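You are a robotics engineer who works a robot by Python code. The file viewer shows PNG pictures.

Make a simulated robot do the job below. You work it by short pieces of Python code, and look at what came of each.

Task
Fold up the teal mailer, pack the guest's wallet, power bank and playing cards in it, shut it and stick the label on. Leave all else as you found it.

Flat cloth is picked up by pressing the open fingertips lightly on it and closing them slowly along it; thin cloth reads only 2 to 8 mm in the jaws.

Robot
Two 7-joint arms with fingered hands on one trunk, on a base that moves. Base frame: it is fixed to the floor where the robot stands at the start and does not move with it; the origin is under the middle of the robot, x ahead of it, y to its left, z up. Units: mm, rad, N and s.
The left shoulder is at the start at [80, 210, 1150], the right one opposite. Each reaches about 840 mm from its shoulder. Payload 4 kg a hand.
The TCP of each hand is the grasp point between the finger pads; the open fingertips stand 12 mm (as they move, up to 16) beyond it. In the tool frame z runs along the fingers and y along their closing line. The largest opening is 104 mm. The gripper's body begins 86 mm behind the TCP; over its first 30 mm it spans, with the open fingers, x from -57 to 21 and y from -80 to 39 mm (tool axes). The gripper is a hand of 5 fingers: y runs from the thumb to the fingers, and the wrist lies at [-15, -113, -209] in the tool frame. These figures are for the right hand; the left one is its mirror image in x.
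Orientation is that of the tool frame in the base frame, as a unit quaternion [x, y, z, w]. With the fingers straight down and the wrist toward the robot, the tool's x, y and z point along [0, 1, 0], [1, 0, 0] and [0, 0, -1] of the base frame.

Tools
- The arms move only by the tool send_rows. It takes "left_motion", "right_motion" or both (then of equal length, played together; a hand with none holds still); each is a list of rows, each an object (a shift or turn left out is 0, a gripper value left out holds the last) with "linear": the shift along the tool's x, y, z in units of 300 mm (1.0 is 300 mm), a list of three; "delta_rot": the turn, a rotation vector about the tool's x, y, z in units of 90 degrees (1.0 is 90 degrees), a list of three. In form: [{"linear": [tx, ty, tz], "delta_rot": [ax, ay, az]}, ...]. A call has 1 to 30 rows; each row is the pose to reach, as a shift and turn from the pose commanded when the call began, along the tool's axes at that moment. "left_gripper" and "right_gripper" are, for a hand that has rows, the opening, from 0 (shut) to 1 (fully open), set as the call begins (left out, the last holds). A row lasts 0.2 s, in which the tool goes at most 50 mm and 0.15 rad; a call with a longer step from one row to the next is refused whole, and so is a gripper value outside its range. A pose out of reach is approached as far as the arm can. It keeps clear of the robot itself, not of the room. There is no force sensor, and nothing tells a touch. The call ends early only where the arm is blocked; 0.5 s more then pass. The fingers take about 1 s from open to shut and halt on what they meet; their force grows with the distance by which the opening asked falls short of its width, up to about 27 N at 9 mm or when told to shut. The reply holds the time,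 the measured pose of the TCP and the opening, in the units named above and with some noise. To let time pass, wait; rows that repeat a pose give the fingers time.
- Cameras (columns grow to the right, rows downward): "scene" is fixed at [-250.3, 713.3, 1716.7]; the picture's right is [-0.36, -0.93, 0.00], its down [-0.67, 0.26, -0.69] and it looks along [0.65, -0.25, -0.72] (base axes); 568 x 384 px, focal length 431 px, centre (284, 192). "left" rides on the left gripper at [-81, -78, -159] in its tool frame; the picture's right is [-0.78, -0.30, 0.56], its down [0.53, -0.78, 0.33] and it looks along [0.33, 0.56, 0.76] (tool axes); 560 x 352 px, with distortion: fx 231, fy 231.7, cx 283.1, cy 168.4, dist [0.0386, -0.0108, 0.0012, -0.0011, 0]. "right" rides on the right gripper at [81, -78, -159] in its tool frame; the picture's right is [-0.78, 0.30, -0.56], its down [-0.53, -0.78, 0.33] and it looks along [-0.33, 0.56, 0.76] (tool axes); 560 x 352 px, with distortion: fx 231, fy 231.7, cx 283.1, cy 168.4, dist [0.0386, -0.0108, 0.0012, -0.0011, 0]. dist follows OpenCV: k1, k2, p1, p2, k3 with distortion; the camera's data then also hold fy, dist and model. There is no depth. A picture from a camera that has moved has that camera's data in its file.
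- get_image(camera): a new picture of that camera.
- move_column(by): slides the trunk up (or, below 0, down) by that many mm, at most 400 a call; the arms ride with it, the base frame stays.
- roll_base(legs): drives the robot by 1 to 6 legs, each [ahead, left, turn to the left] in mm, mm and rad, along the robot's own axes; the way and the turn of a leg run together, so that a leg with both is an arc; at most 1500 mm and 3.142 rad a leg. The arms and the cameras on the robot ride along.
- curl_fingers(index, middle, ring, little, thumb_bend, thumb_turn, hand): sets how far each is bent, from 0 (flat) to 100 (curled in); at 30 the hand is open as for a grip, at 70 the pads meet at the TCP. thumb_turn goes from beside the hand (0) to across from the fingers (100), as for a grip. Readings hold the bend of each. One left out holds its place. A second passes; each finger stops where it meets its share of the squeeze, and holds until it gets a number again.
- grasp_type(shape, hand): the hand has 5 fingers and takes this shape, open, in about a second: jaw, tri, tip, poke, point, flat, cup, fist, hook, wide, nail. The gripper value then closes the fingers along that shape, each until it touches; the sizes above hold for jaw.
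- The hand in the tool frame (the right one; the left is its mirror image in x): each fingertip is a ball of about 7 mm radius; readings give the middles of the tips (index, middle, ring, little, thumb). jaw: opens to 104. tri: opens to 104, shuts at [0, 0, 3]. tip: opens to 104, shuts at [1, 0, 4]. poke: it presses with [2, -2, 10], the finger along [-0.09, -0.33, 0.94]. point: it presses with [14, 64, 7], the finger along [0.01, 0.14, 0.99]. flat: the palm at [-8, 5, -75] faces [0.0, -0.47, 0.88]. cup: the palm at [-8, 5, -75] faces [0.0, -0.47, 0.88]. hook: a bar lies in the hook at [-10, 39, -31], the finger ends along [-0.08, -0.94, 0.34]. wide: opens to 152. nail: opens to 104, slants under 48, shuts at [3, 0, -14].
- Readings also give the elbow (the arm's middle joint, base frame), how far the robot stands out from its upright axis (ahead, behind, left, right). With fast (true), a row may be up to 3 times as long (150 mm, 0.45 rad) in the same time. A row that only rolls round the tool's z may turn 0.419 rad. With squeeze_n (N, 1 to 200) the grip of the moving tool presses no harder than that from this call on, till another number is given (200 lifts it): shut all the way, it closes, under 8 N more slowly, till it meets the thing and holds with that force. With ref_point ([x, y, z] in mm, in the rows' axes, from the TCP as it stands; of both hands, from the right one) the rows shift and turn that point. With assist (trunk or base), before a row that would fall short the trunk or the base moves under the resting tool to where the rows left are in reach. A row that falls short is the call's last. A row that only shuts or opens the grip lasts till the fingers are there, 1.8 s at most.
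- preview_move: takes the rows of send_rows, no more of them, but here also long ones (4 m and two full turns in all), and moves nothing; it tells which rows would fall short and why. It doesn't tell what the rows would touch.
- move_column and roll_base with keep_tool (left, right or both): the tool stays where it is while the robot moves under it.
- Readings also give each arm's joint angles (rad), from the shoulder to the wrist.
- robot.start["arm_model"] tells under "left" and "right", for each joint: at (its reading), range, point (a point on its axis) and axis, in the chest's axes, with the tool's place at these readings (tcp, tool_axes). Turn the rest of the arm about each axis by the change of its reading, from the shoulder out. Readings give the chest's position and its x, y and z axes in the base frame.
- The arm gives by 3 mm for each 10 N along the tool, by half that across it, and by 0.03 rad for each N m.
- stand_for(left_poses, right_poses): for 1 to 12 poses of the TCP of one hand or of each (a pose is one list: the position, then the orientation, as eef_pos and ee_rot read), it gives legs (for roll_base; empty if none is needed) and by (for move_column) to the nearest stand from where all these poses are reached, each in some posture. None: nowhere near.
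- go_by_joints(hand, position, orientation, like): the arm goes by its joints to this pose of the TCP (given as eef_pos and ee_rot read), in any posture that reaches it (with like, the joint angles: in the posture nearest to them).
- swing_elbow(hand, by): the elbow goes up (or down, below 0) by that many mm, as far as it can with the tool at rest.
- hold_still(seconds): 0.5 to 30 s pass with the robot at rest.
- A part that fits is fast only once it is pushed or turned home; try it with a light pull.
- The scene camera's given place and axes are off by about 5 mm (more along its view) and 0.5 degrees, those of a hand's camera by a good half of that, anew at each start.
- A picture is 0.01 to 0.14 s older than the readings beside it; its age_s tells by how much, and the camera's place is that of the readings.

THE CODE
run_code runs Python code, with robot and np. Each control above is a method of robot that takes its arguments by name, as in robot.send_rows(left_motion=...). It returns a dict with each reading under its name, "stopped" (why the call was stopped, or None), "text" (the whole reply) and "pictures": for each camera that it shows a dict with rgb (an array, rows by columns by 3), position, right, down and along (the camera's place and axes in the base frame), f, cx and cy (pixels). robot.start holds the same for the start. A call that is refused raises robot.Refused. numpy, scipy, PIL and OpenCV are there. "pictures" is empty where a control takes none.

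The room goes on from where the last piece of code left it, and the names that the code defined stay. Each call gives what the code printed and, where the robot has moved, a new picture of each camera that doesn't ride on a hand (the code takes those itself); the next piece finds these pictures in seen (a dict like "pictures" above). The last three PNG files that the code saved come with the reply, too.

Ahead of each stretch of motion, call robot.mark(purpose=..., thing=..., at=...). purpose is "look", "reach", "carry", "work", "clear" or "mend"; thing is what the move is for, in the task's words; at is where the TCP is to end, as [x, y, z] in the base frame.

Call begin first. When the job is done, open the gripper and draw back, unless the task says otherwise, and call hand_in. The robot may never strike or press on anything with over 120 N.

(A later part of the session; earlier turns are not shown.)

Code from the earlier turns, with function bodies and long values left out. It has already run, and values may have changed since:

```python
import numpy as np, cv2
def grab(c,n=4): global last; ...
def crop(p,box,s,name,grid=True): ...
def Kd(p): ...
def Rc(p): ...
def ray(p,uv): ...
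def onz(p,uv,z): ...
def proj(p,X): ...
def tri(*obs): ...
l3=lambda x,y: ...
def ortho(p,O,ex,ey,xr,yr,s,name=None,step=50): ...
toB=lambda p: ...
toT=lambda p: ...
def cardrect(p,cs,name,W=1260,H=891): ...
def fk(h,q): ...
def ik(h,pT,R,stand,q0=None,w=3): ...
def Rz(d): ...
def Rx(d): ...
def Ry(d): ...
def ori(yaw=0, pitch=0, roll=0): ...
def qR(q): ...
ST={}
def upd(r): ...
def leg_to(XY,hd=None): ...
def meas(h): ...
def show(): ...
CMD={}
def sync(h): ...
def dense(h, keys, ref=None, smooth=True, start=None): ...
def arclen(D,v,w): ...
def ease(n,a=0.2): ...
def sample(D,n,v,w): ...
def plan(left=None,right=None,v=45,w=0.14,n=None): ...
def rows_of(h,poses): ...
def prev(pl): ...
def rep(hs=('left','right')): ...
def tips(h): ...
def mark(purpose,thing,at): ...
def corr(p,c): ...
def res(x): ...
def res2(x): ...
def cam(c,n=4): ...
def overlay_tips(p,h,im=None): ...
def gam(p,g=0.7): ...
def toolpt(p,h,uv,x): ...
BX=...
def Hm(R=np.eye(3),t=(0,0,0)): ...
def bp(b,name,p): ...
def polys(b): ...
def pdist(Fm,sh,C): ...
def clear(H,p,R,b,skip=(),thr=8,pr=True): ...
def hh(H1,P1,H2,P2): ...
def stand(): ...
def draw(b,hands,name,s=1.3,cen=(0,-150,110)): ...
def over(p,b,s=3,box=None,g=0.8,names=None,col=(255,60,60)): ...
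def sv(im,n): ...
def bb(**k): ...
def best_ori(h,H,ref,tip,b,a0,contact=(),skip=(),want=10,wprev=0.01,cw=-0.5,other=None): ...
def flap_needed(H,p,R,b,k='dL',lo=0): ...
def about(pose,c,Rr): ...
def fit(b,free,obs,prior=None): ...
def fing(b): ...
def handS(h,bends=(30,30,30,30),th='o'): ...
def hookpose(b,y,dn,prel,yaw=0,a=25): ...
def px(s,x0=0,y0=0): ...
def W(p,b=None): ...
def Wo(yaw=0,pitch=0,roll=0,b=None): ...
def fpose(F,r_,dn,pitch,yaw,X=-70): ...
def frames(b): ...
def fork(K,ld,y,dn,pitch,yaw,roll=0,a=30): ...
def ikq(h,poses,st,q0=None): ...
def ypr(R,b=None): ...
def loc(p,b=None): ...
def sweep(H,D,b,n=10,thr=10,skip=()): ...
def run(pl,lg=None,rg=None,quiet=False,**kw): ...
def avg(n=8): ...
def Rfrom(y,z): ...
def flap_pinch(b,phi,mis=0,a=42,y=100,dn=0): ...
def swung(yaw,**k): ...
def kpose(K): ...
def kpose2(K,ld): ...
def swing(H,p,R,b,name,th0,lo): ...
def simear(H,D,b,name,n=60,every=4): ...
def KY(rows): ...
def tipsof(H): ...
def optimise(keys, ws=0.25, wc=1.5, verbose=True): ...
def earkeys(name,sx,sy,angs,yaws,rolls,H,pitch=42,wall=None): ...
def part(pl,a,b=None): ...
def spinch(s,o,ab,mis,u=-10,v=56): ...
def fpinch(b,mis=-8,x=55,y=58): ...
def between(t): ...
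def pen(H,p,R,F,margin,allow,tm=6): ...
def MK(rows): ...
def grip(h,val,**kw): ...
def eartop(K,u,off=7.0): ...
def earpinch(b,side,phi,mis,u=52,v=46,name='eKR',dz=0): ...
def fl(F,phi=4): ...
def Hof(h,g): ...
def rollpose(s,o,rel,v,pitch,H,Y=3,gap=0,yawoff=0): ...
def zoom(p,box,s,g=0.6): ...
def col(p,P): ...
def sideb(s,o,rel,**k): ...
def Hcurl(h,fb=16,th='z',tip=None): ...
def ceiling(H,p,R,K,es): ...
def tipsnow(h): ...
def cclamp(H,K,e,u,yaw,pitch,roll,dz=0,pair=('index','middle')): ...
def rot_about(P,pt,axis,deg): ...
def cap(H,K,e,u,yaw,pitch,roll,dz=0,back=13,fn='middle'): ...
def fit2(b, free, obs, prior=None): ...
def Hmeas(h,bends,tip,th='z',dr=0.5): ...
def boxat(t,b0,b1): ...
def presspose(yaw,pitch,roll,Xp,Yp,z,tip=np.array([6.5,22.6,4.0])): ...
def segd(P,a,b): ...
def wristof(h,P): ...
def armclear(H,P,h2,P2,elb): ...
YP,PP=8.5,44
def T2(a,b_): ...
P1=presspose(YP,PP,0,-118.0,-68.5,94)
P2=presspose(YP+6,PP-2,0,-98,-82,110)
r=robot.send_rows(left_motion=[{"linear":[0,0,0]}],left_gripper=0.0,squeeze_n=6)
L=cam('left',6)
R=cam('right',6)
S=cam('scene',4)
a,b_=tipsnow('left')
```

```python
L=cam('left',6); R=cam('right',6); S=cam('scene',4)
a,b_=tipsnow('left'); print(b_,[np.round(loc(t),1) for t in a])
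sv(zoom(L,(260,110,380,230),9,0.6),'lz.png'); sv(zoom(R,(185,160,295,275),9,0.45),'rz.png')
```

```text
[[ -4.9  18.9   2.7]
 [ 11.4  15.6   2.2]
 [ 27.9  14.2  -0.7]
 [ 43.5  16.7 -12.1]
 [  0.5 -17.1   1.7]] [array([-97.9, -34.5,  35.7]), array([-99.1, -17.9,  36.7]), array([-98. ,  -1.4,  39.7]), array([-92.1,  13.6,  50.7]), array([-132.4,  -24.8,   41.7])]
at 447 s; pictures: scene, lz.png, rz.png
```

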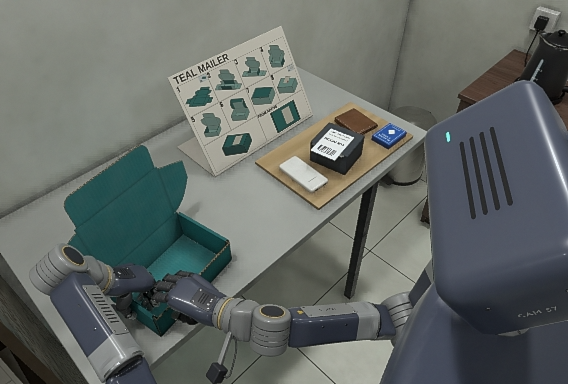

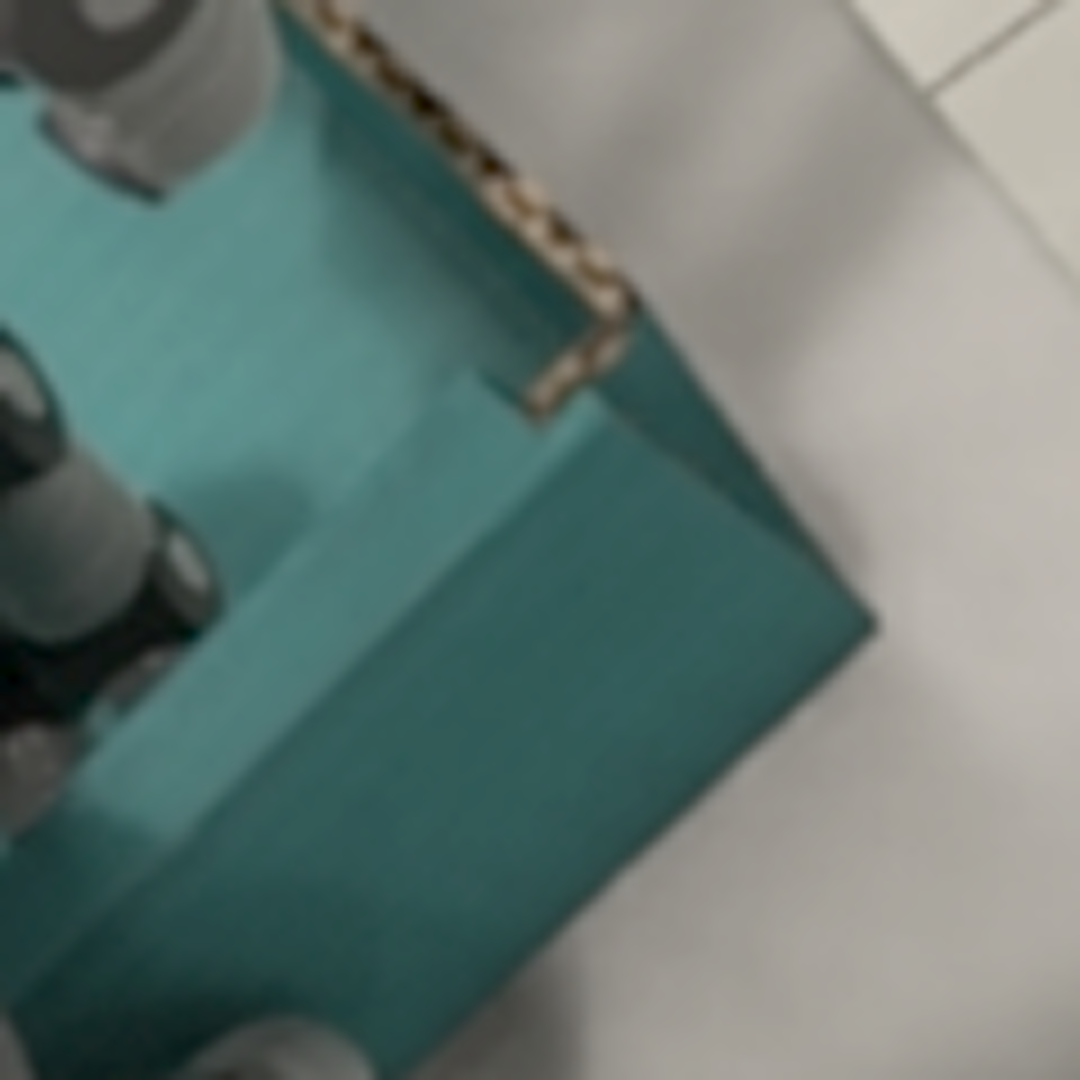

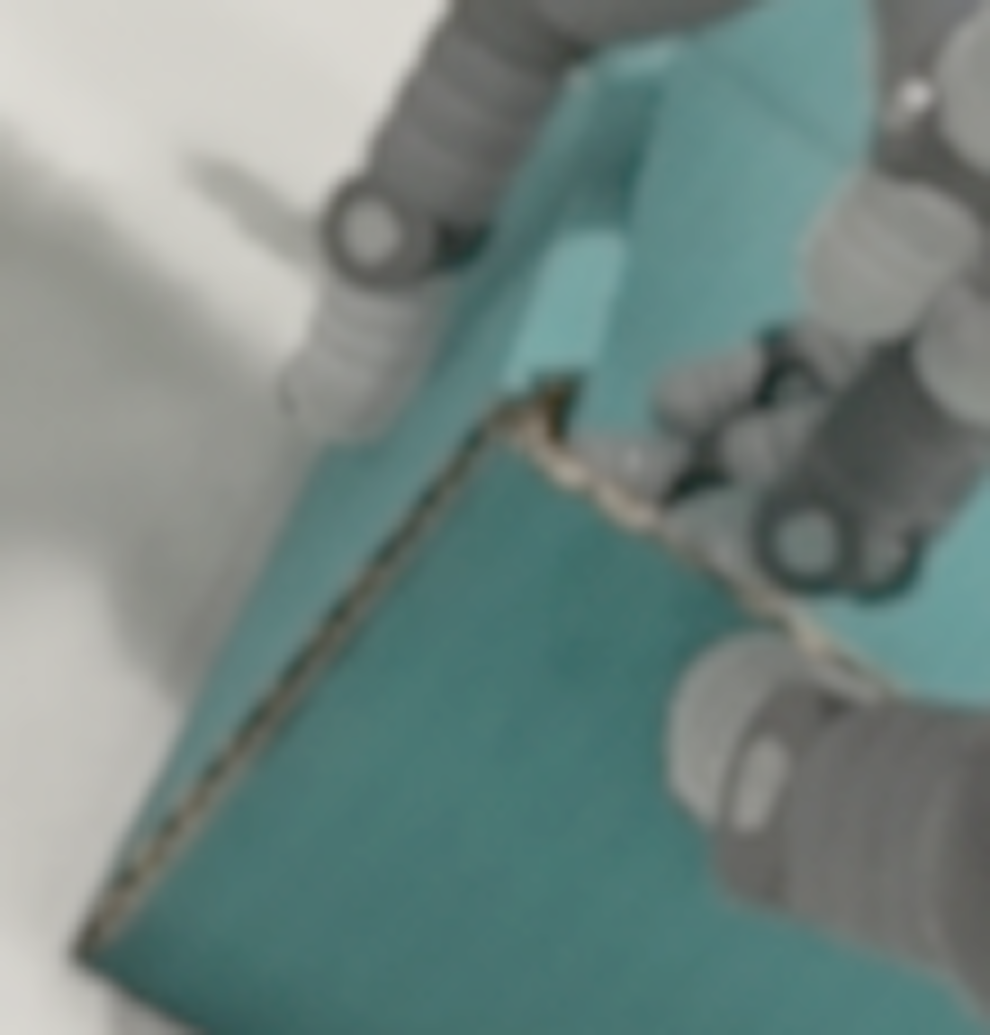

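```python
pl_=px(9,260,110); pr_=px(9,185,160)
def T2(a,b_):
    X,e=tri((L,pl_(*a)),(R,pr_(*b_))); return np.round(loc(toT(X)),1),np.round(e[0],1)
for n_,a,b_ in [('strip inner top',(475,372),(592,372)),('notch',(540,425),(528,378)),('outer top in',(585,392),(520,398)),('outer top out',(608,415),(497,392)),('bottom',(878,626),(75,958)),('F corner',(635,305),(508,438))]:
    print(n_,T2(a,b_))
b=bb(x=-73.5,y=-79,yaw=9.5,oL=88.5,sL=60,iL=108)
sv(over(L,b,9,(260,110,380,230),0.6),'lz.png'); sv(over(R,b,9,(185,160,295,275),0.45),'rz.png'); sv(over(S,b,4,(60,100,360,384)),'s4.png')
```

```text
strip inner top (array([-113. ,  -81.2,   83.8]), np.float64(1.5))
notch (array([-117.5,  -82. ,   79.6]), np.float64(1.8))
outer top in (array([-117.2,  -85.6,   78.9]), np.float64(1.6))
outer top out (array([-119.3,  -85.8,   78.1]), np.float64(1.7))
bottom (array([-117.8,  -84.6,   -2.2]), np.float64(1.4))
F corner (array([-115.2,  -91.9,   78.1]), np.float64(2.6))
at 447 s; pictures: lz.png, rz.png, s4.png
```

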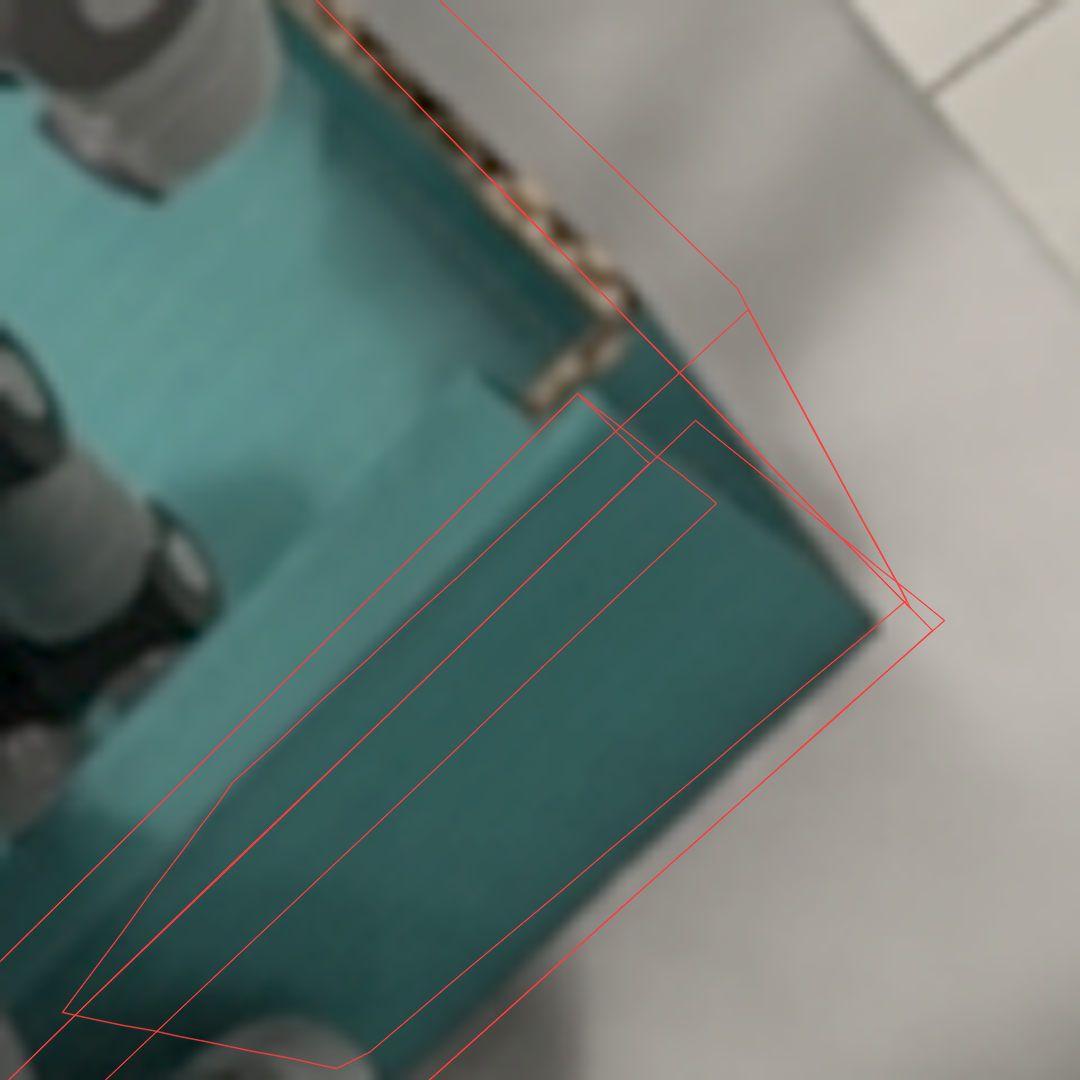

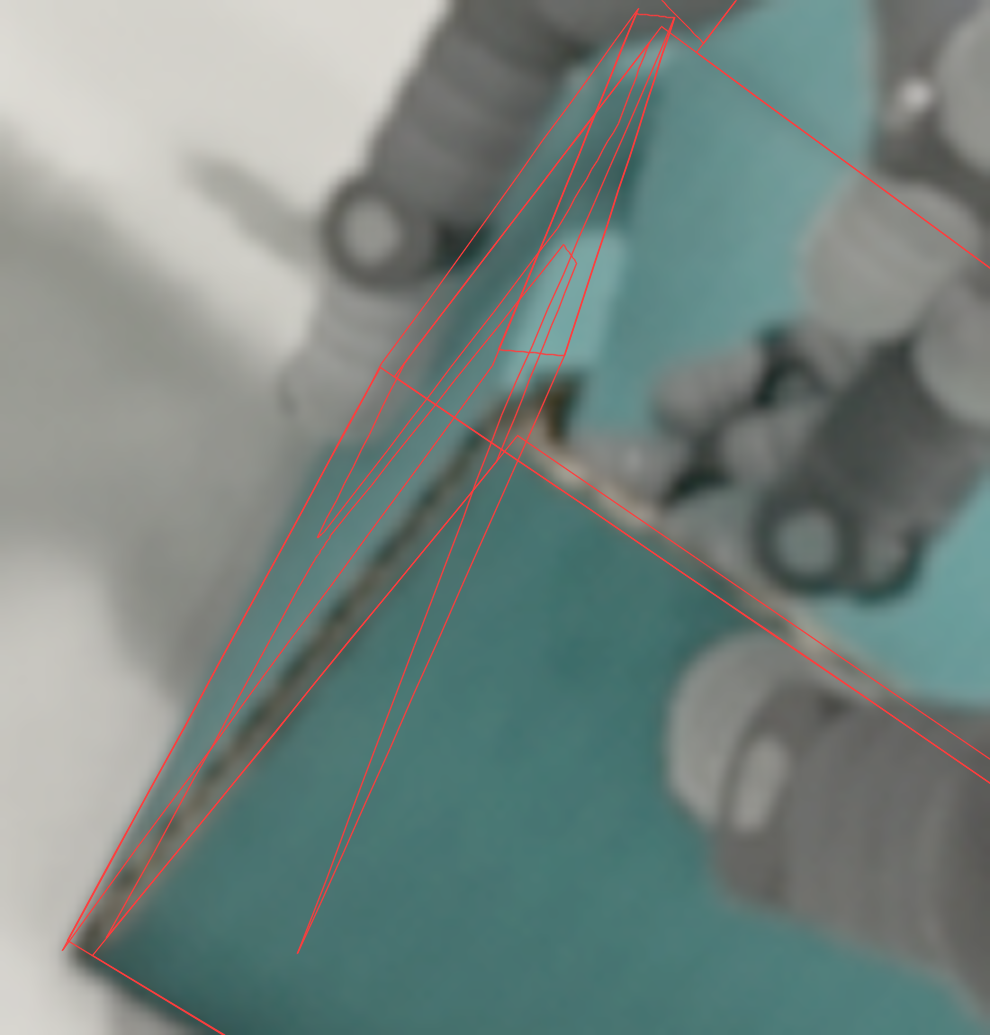

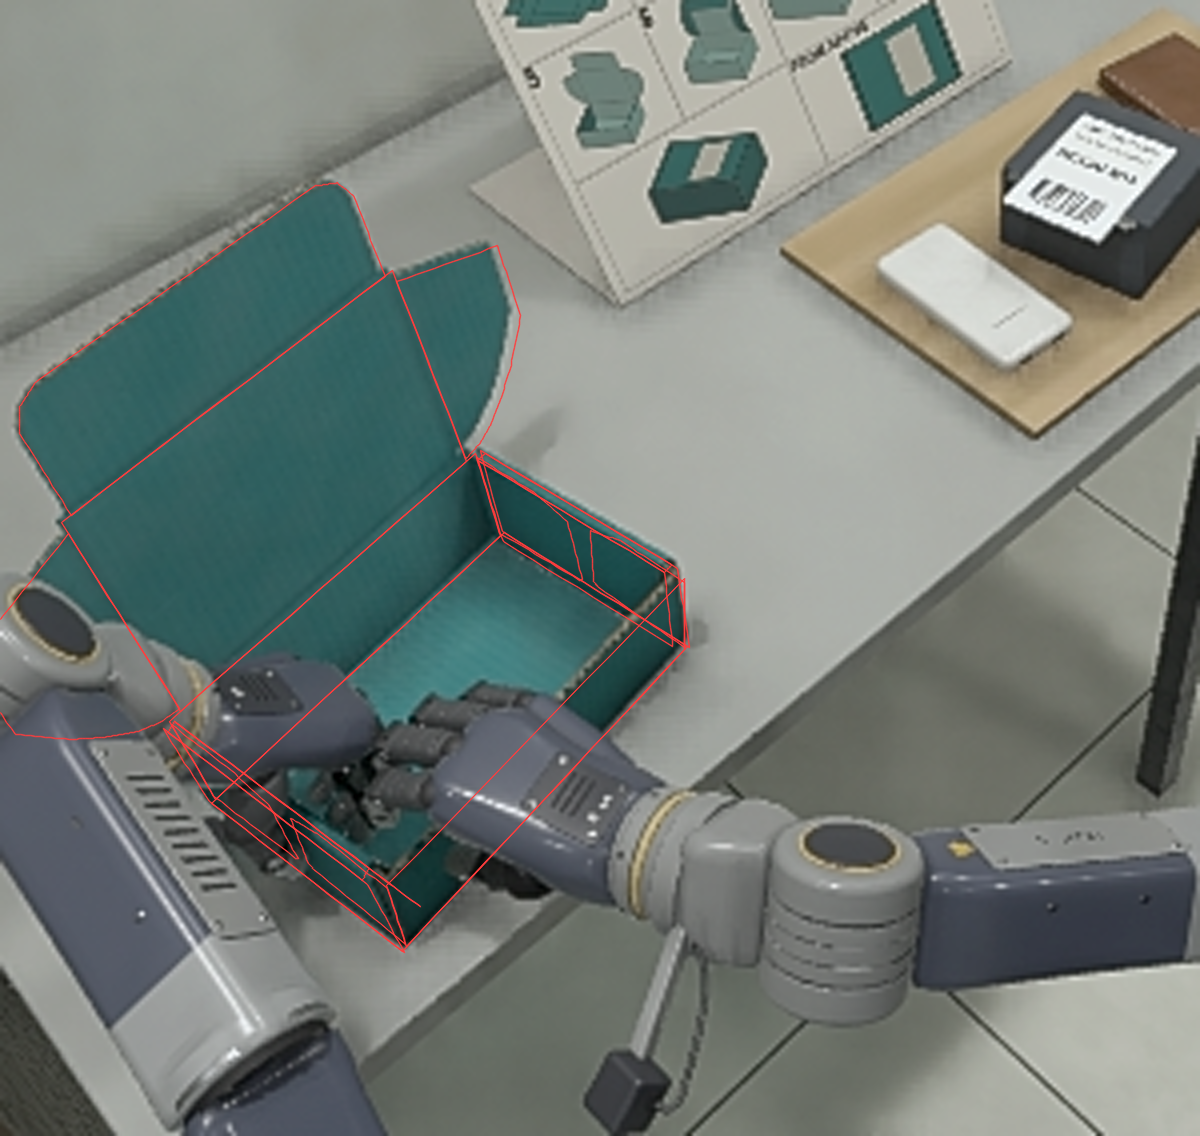

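```python
YP=11
P1=presspose(YP,PP,0,-113.8,-76.0,95)
pl=plan(right=dense('right',[P1]),n=3)
mark('reach','mailer left wall top',P1[0])
run(pl)
L=cam('left',4); R=cam('right',4)
print([np.round(loc(t),1) for t in tips('right')],[np.round(loc(t),1) for t in tips('left')])
print([np.round(loc(t),1) for t in tipsnow('left')[0]], toT(R['position'])-(CMD['right'][0]+CMD['right'][1]@np.array([81,-78,-159.])))
sv(zoom(L,(260,110,380,230),9,0.6),'lz.png'); sv(zoom(R,(200,160,310,275),9,0.45),'rz.png')
```

```text
right at [-162.8 -178.1   81.1] err [-3.1 -0.3 -1.1] rot err deg [ 0.1 -0.2  0.1] w 31.8 elb [ 174.1 -524.8   69.6] q [-0.68, 0.36, -0.41, 1.45, -1.05, -0.9, 1.16]
[array([-116.4,  -76.9,   93.4]), array([-100. ,  -73.4,   93.1]), array([-83.4, -71.7,  97.7]), array([-67.2, -76.8, 107.6]), array([-103.7, -107.8,   62.7])] [array([-100.1,  -35.6,   35. ]), array([-101.4,  -17.8,   35.9]), array([-101.5,   -2.4,   39.4]), array([-95.9,  13.8,  51.2]), array([-131.8,  -25.1,   40.8])]
[array([-100.1,  -34.5,   35.7]), array([-100.8,  -17. ,   36.7]), array([-100.2,   -1.3,   39.7]), array([-95.2,  14.1,  51.7]), array([-130.2,  -24.8,   41.7])] [-1.5 -2.6 -1.1]
at 448 s; pictures: scene, lz.png, rz.png
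```

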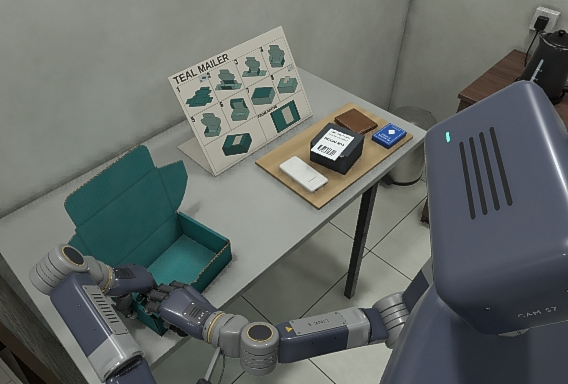

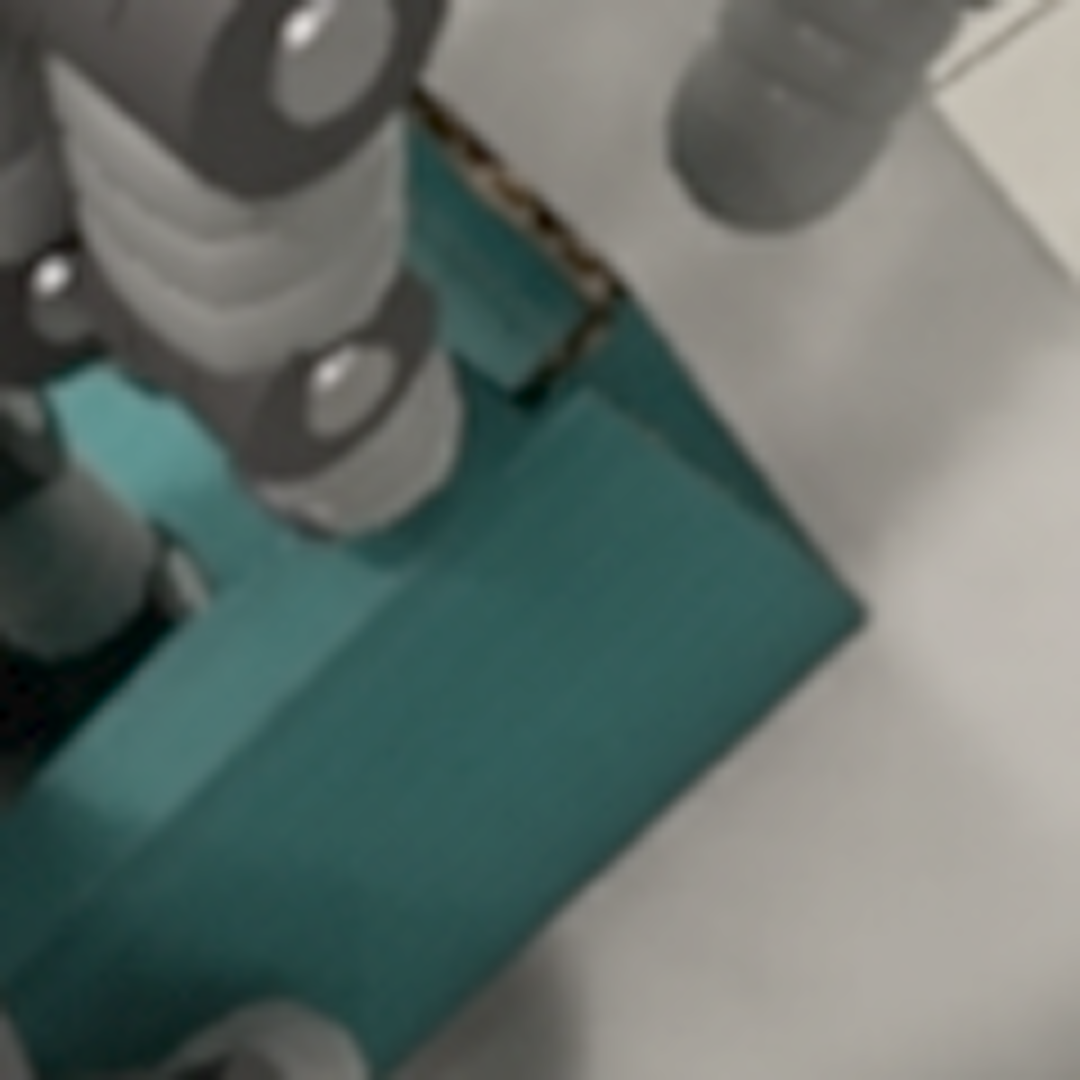

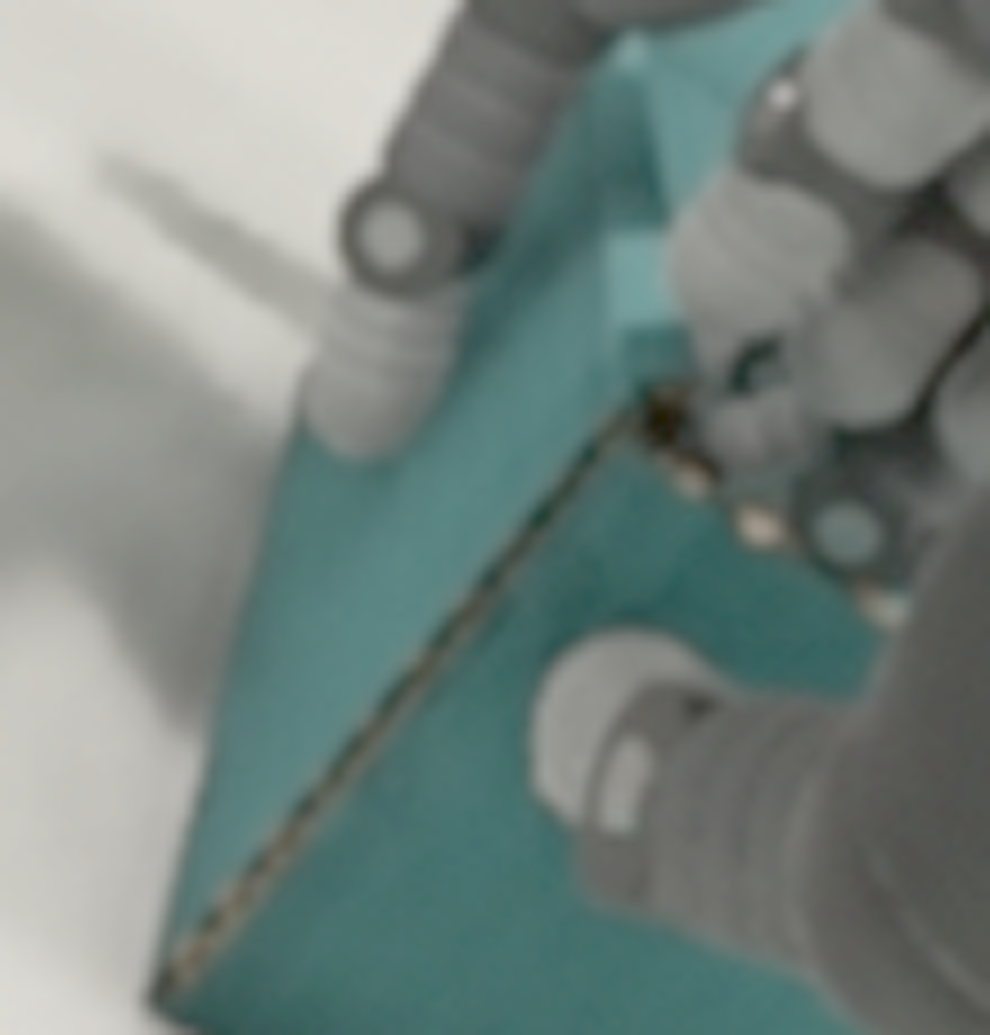

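```python
P1=presspose(YP,PP,0,-112.0,-75.5,94); P2=presspose(YP,PP,0,-112.3,-75.5,82.5)
pl=plan(right=dense('right',[P1,P2]),n=4)
print([np.round(loc(p[0]+p[1]@np.array([6.5,22.6,4])),1) for p in pl['right']])
mark('work','mailer left wall top',P2[0])
run(pl)
L=cam('left',4); R=cam('right',4)
print([np.round(loc(t),1) for t in tips('right')],[np.round(loc(t),1) for t in tips('left')])
print([np.round(loc(t),1) for t in tipsnow('left')[0]], toT(R['position'])-(CMD['right'][0]+CMD['right'][1]@np.array([81,-78,-159.])))
sv(zoom(L,(260,110,380,230),9,0.6),'lz.png'); sv(zoom(R,(200,160,310,275),9,0.45),'rz.png')
```

```text
[array([-112. ,  -75.5,   93.1]), array([-112. ,  -75.5,   89.2]), array([-112.2,  -75.5,   85.4]), array([-112.3,  -75.5,   82.5])]
right at [-160.5 -177.8   74.4] err [-2.3 -0.7  4.7] rot err deg [0.8 0.3 0.3] w 31.4 elb [ 178.7 -527.9   72.4] q [-0.67, 0.35, -0.41, 1.43, -1.09, -0.87, 1.21]
[array([-114.7,  -74.3,   88.8]), array([-97.7, -73.4,  86.6]), array([-81.1, -71.8,  91.1]), array([-64.8, -76.8, 100.9]), array([-101.4, -107.4,   55.8])] [array([-101.7,  -34.9,   36.6]), array([-102.1,  -18.6,   37.2]), array([-101.2,   -3. ,   39.8]), array([-95.6,  13.2,  51.6]), array([-131. ,  -25.5,   41.7])]
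[array([-102.4,  -34.4,   36.7]), array([-102.2,  -17.4,   36.7]), array([-100.2,   -1.3,   39.7]), array([-95.2,  14.1,  51.7]), array([-130.6,  -23.5,   41.7])] [-1.6 -2.1  3.1]
at 449 s; pictures: scene, lz.png, rz.png
```

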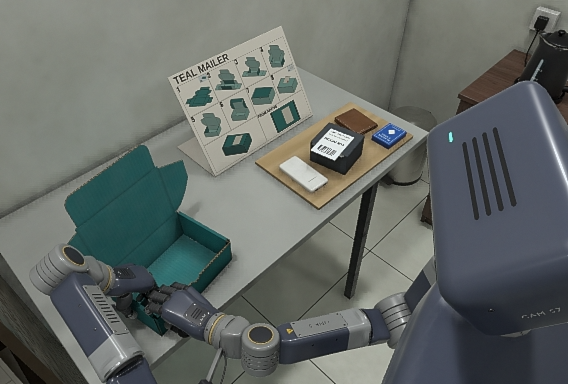

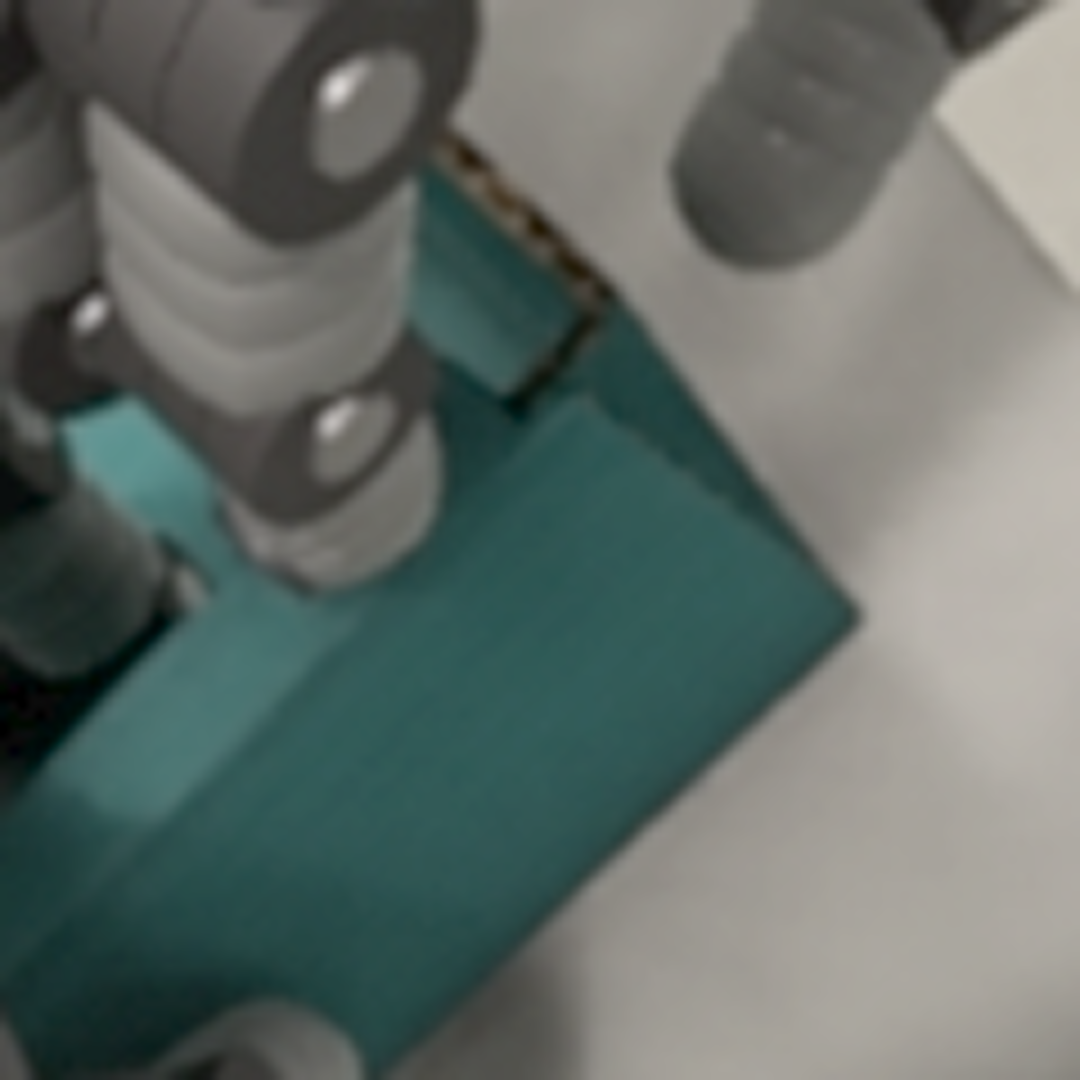

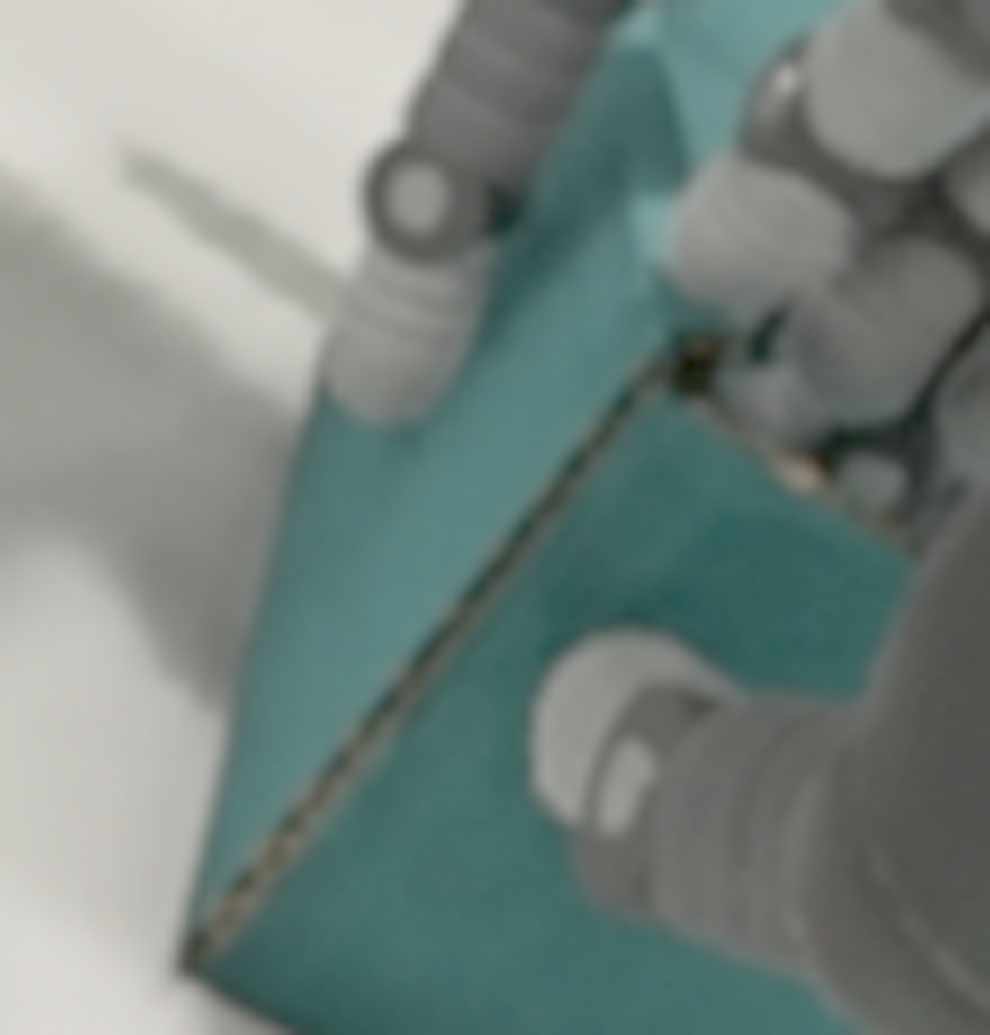

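```python
p0,R0_=CMD['left']; p1=p0+np.array([-1,0,-3.])
mark('work','mailer left inner wall',p1)
pl=plan(left=dense('left',[(p1,R0_)]),n=4)
run(pl,lg=0.0,squeeze_n=18)
L=cam('left',4); R=cam('right',4)
print([np.round(loc(t),1) for t in tips('right')],[np.round(loc(t),1) for t in tips('left')]); rep(('right',))
print([np.round(loc(t),1) for t in tipsnow('left')[0]], toT(R['position'])-(CMD['right'][0]+CMD['right'][1]@np.array([81,-78,-159.])))
sv(zoom(L,(260,110,380,230),9,0.6),'lz.png'); sv(zoom(R,(200,160,310,275),9,0.45),'rz.png')
```

```text
left at [-173.7 -112.2   39.2] err [3.8 0.6 1.2] rot err deg [ 0.2 -0.2 -0.1] w 11.7 elb [-277.  -378.4  169.9] q [0.31, 0.96, -0.45, 0.94, 0.9, -1.79, -1.44]
[array([-114.6,  -72.1,   85.4]), array([-97.7, -70.5,  83.2]), array([-81.1, -68.8,  87.7]), array([-64.8, -73.9,  97.6]), array([-101.3, -104.5,   52.4])] [array([-102.7,  -34.1,   35.7]), array([-104.1,  -16.6,   36.9]), array([-102.3,   -1.2,   38.5]), array([-97. ,  12.6,  50.1]), array([-122.1,  -26.6,   39.6])]
right at [-160.7 -174.9   71. ] err [-2.5  2.3  1.3] rot err deg [0.7 0.1 0.2] w 31.3 elb [ 176.6 -525.2   72.1] q [-0.67, 0.35, -0.41, 1.42, -1.08, -0.87, 1.21]
[array([-105.5,  -33.8,   34.7]), array([-106.7,  -17.2,   35.7]), array([-105.6,   -0.7,   37.7]), array([-100.1,   13.4,   48.7]), array([-124.9,  -25.5,   38.7])] [-2.   0.   1.9]
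at 450 s; pictures: scene, lz.png, rz.png
```

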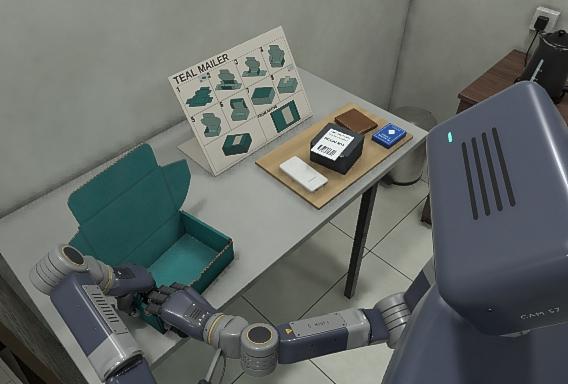

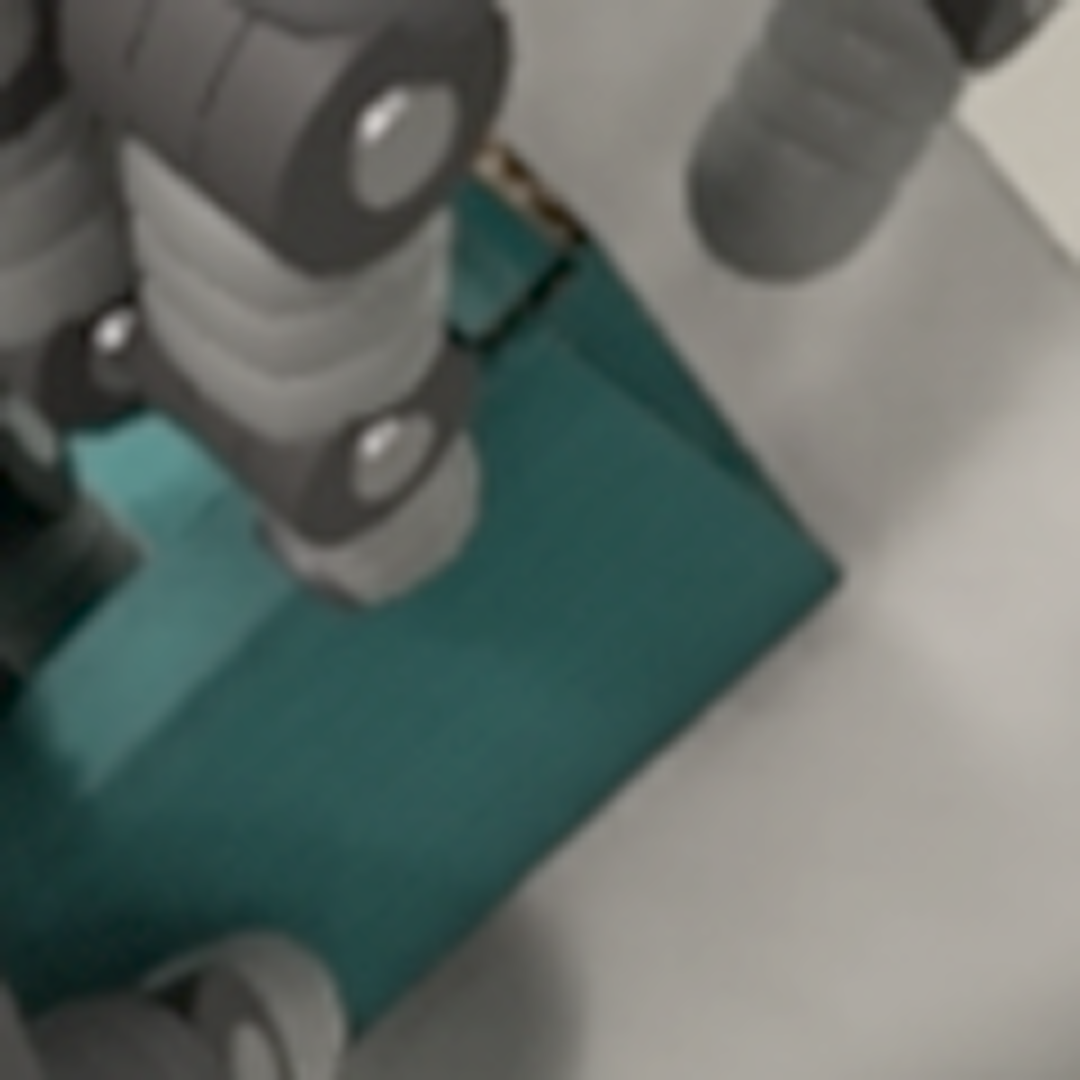

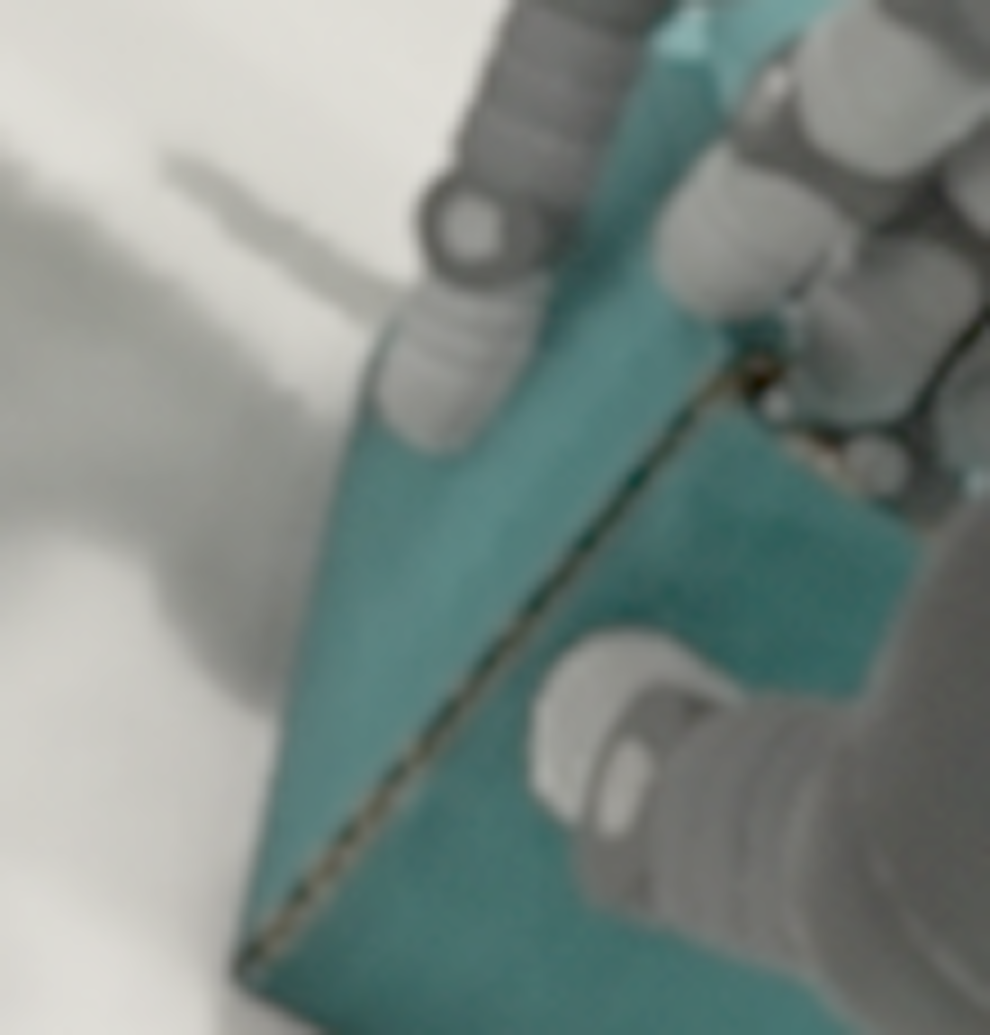

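```python
pl_=px(9,260,110); pr_=px(9,200,160)
for n_,a,b_ in [('notch',(475,357),(748,350)),('outer top',(545,328),(732,372)),('bottom',(843,575),(237,972)),('F corner',(590,240),(735,400)),('index',(385,510),(738,238))]:
    print(n_,T2(a,b_))
```

```text
notch (array([-108.7,  -79.7,   80.8]), np.float64(0.1))
outer top (array([-109.8,  -84.5,   79.4]), np.float64(0.2))
bottom (array([-110.7,  -83.4,   -0.2]), np.float64(0.3))
F corner (array([-108.3,  -90.5,   79.6]), np.float64(1.0))
index (array([-115.2,  -69.8,   86.6]), np.float64(0.9))
at 450 s; pictures: none, as the robot has not moved
```

```python
P1=presspose(YP,PP,0,-112.0,-75.5,94); P2=presspose(YP,PP,0,-102.5,-76,96)
pl=plan(right=dense('right',[P1,P2]),n=4)
print([np.round(loc(p[0]+p[1]@np.array([6.5,22.6,4])),1) for p in pl['right']])
mark('mend','mailer left wall top',P2[0])
run(pl)
mark('work','mailer left inner wall',CMD['left'][0])
r=robot.send_rows(left_motion=[{"linear":[0,0,0]}],left_gripper=0.0,squeeze_n=8); upd(r)
L=cam('left',4); R=cam('right',4)
print([np.round(loc(t),1) for t in tips('right')],[np.round(loc(t),1) for t in tips('left')]); rep()
print([np.round(loc(t),1) for t in tipsnow('left')[0]], toT(R['position'])-(CMD['right'][0]+CMD['right'][1]@np.array([81,-78,-159.])))
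sv(zoom(L,(250,100,370,220),9,0.6),'lz.png'); sv(zoom(R,(200,160,310,275),9,0.45),'rz.png')
```

```text
[array([-112.3,  -75.5,   87.3]), array([-112.1,  -75.5,   93.4]), array([-107. ,  -75.8,   95.7]), array([-102.5,  -76. ,   96. ])]
right at [-149.2 -173.    83.5] err [-0.7  3.8  0.3] rot err deg [ 0.2 -0.2  0.2] w 31.4 elb [ 177.7 -529.4   68.9] q [-0.65, 0.34, -0.4, 1.49, -1.03, -0.87, 1.13]
[array([-102.1,  -72.2,   95.7]), array([-86.1, -69.4,  95.4]), array([-69.5, -67.8,  99.9]), array([-53.3, -72.8, 109.8]), array([ -89.7, -103.8,   64.9])] [array([-106. ,  -31.7,   36.5]), array([-106.7,  -14.6,   37.5]), array([-105.4,    1.8,   39.6]), array([-99.2,  14.9,  51.5]), array([-126.2,  -24.1,   40.5])]
left at [-175.9 -110.1   40.6] err [1.6 2.7 2.6] rot err deg [ 0.2 -0.2  0. ] w 10.0 elb [-277.  -378.4  169.9] q [0.31, 0.96, -0.45, 0.94, 0.9, -1.79, -1.44]
right at [-149.2 -173.    83.3] err [-0.8  3.8  0.1] rot err deg [ 0.2 -0.2  0. ] w 31.6 elb [ 177.7 -529.4   68.9] q [-0.65, 0.34, -0.4, 1.48, -1.03, -0.87, 1.13]
[array([-106.8,  -34.2,   33.7]), array([-107.5,  -16.7,   35.7]), array([-106.5,   -0.2,   37.7]), array([-100.1,   13.4,   48.7]), array([-127.1,  -25.4,   37.7])] [-2.6  0.9  0.8]
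at 452 s; pictures: scene, lz.png, rz.png
```

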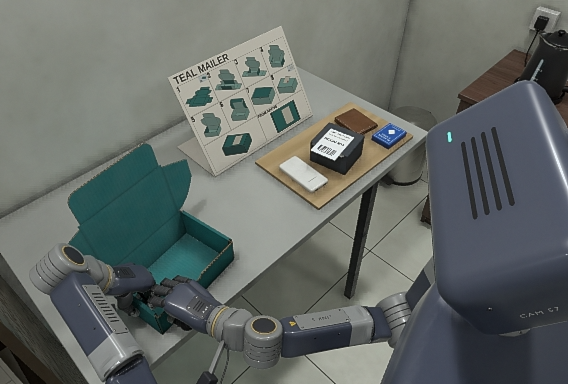

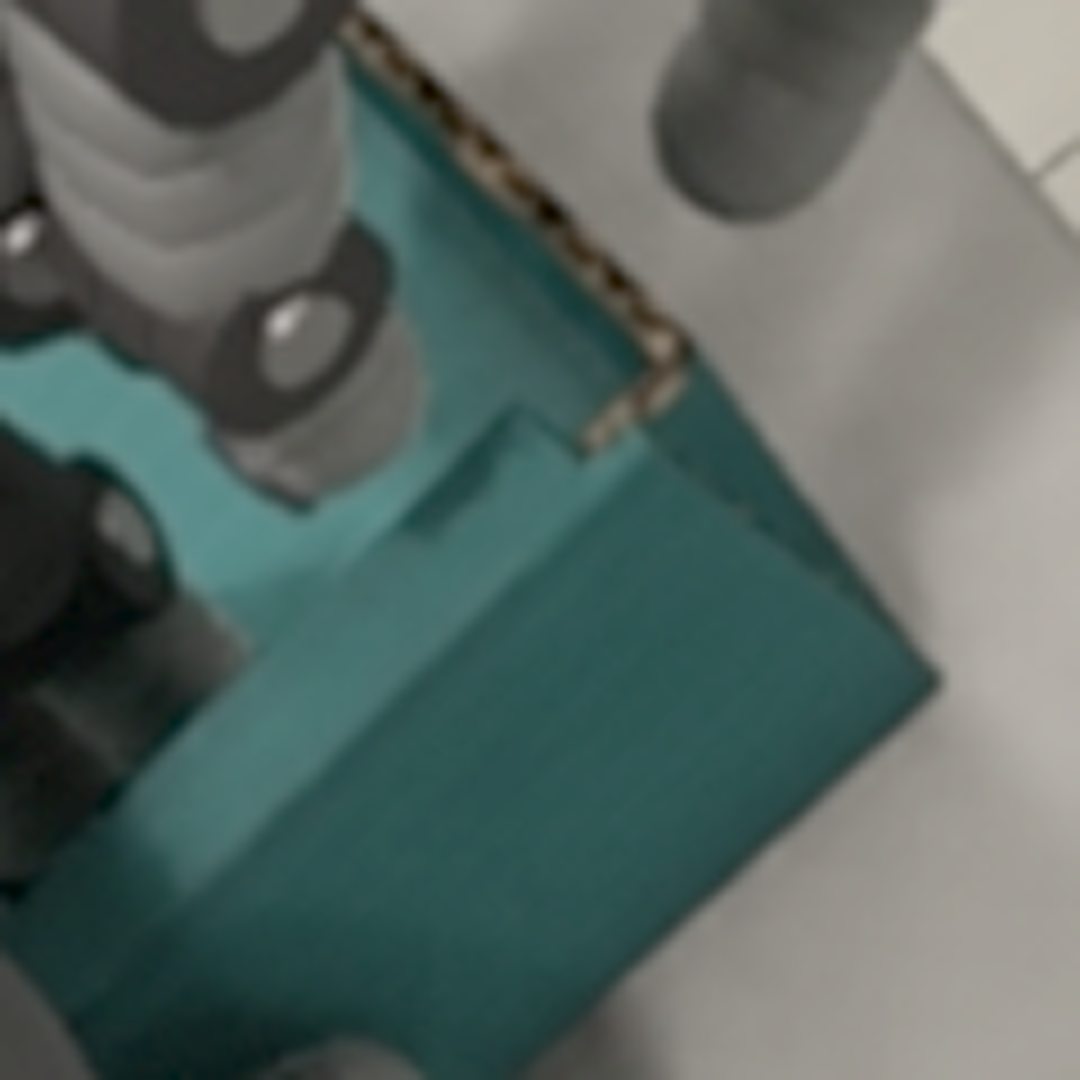

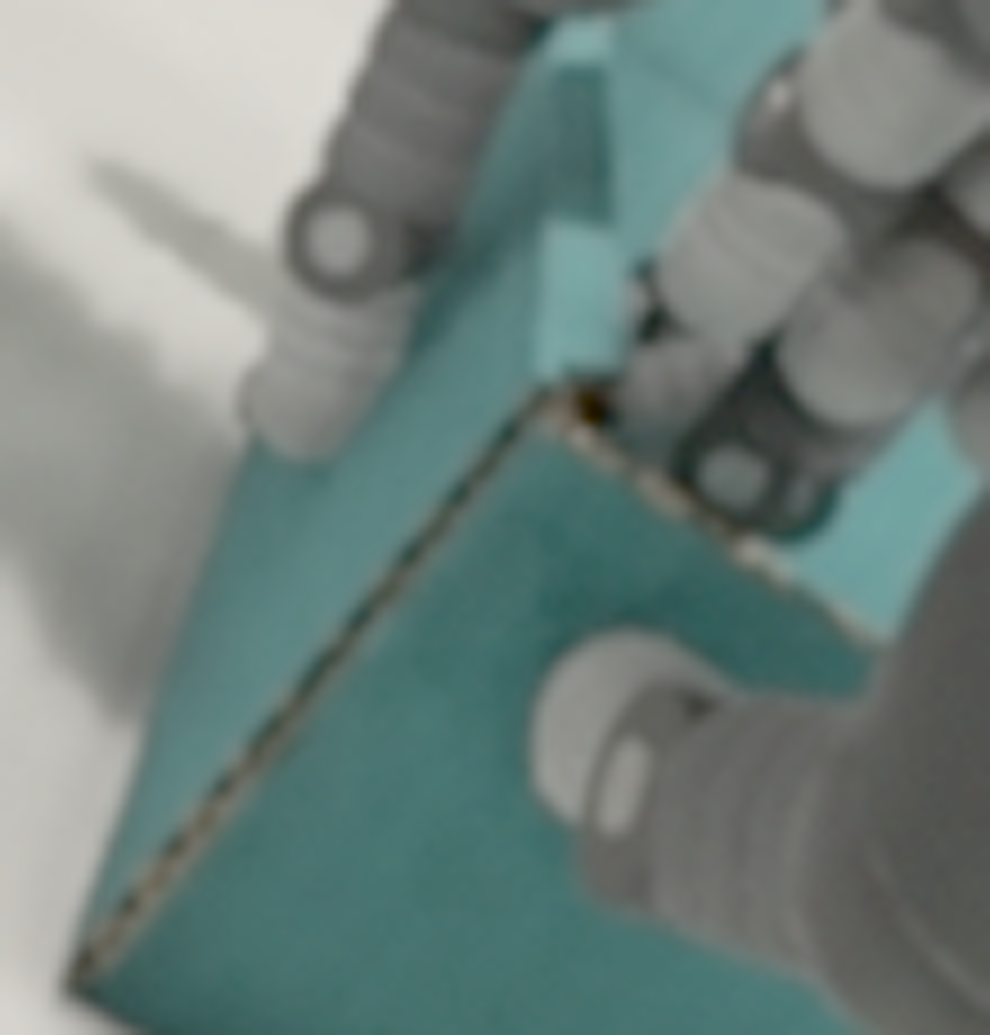

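```python
pl_=px(9,250,100); pr_=px(9,200,160)
for n_,a,b_ in [('strip inner',(518,402),(620,375)),('notch',(582,462),(560,378)),('outer top',(645,440),(545,395)),('bottom',(942,682),(68,988)),('F corner',(693,347),(548,428)),('index',(325,405),(742,262))]:
    print(n_,T2(a,b_))
```

```text
strip inner (array([-105.5,  -79.3,   83. ]), np.float64(1.5))
notch (array([-110.1,  -79.8,   79.4]), np.float64(1.4))
outer top (array([-111.2,  -84. ,   78.4]), np.float64(1.1))
bottom (array([-112.1,  -83. ,   -1. ]), np.float64(0.9))
F corner (array([-109.4,  -90.4,   78.8]), np.float64(2.0))
index (array([-102.5,  -71.1,   96.7]), np.float64(0.2))
at 452 s; pictures: none, as the robot has not moved
```

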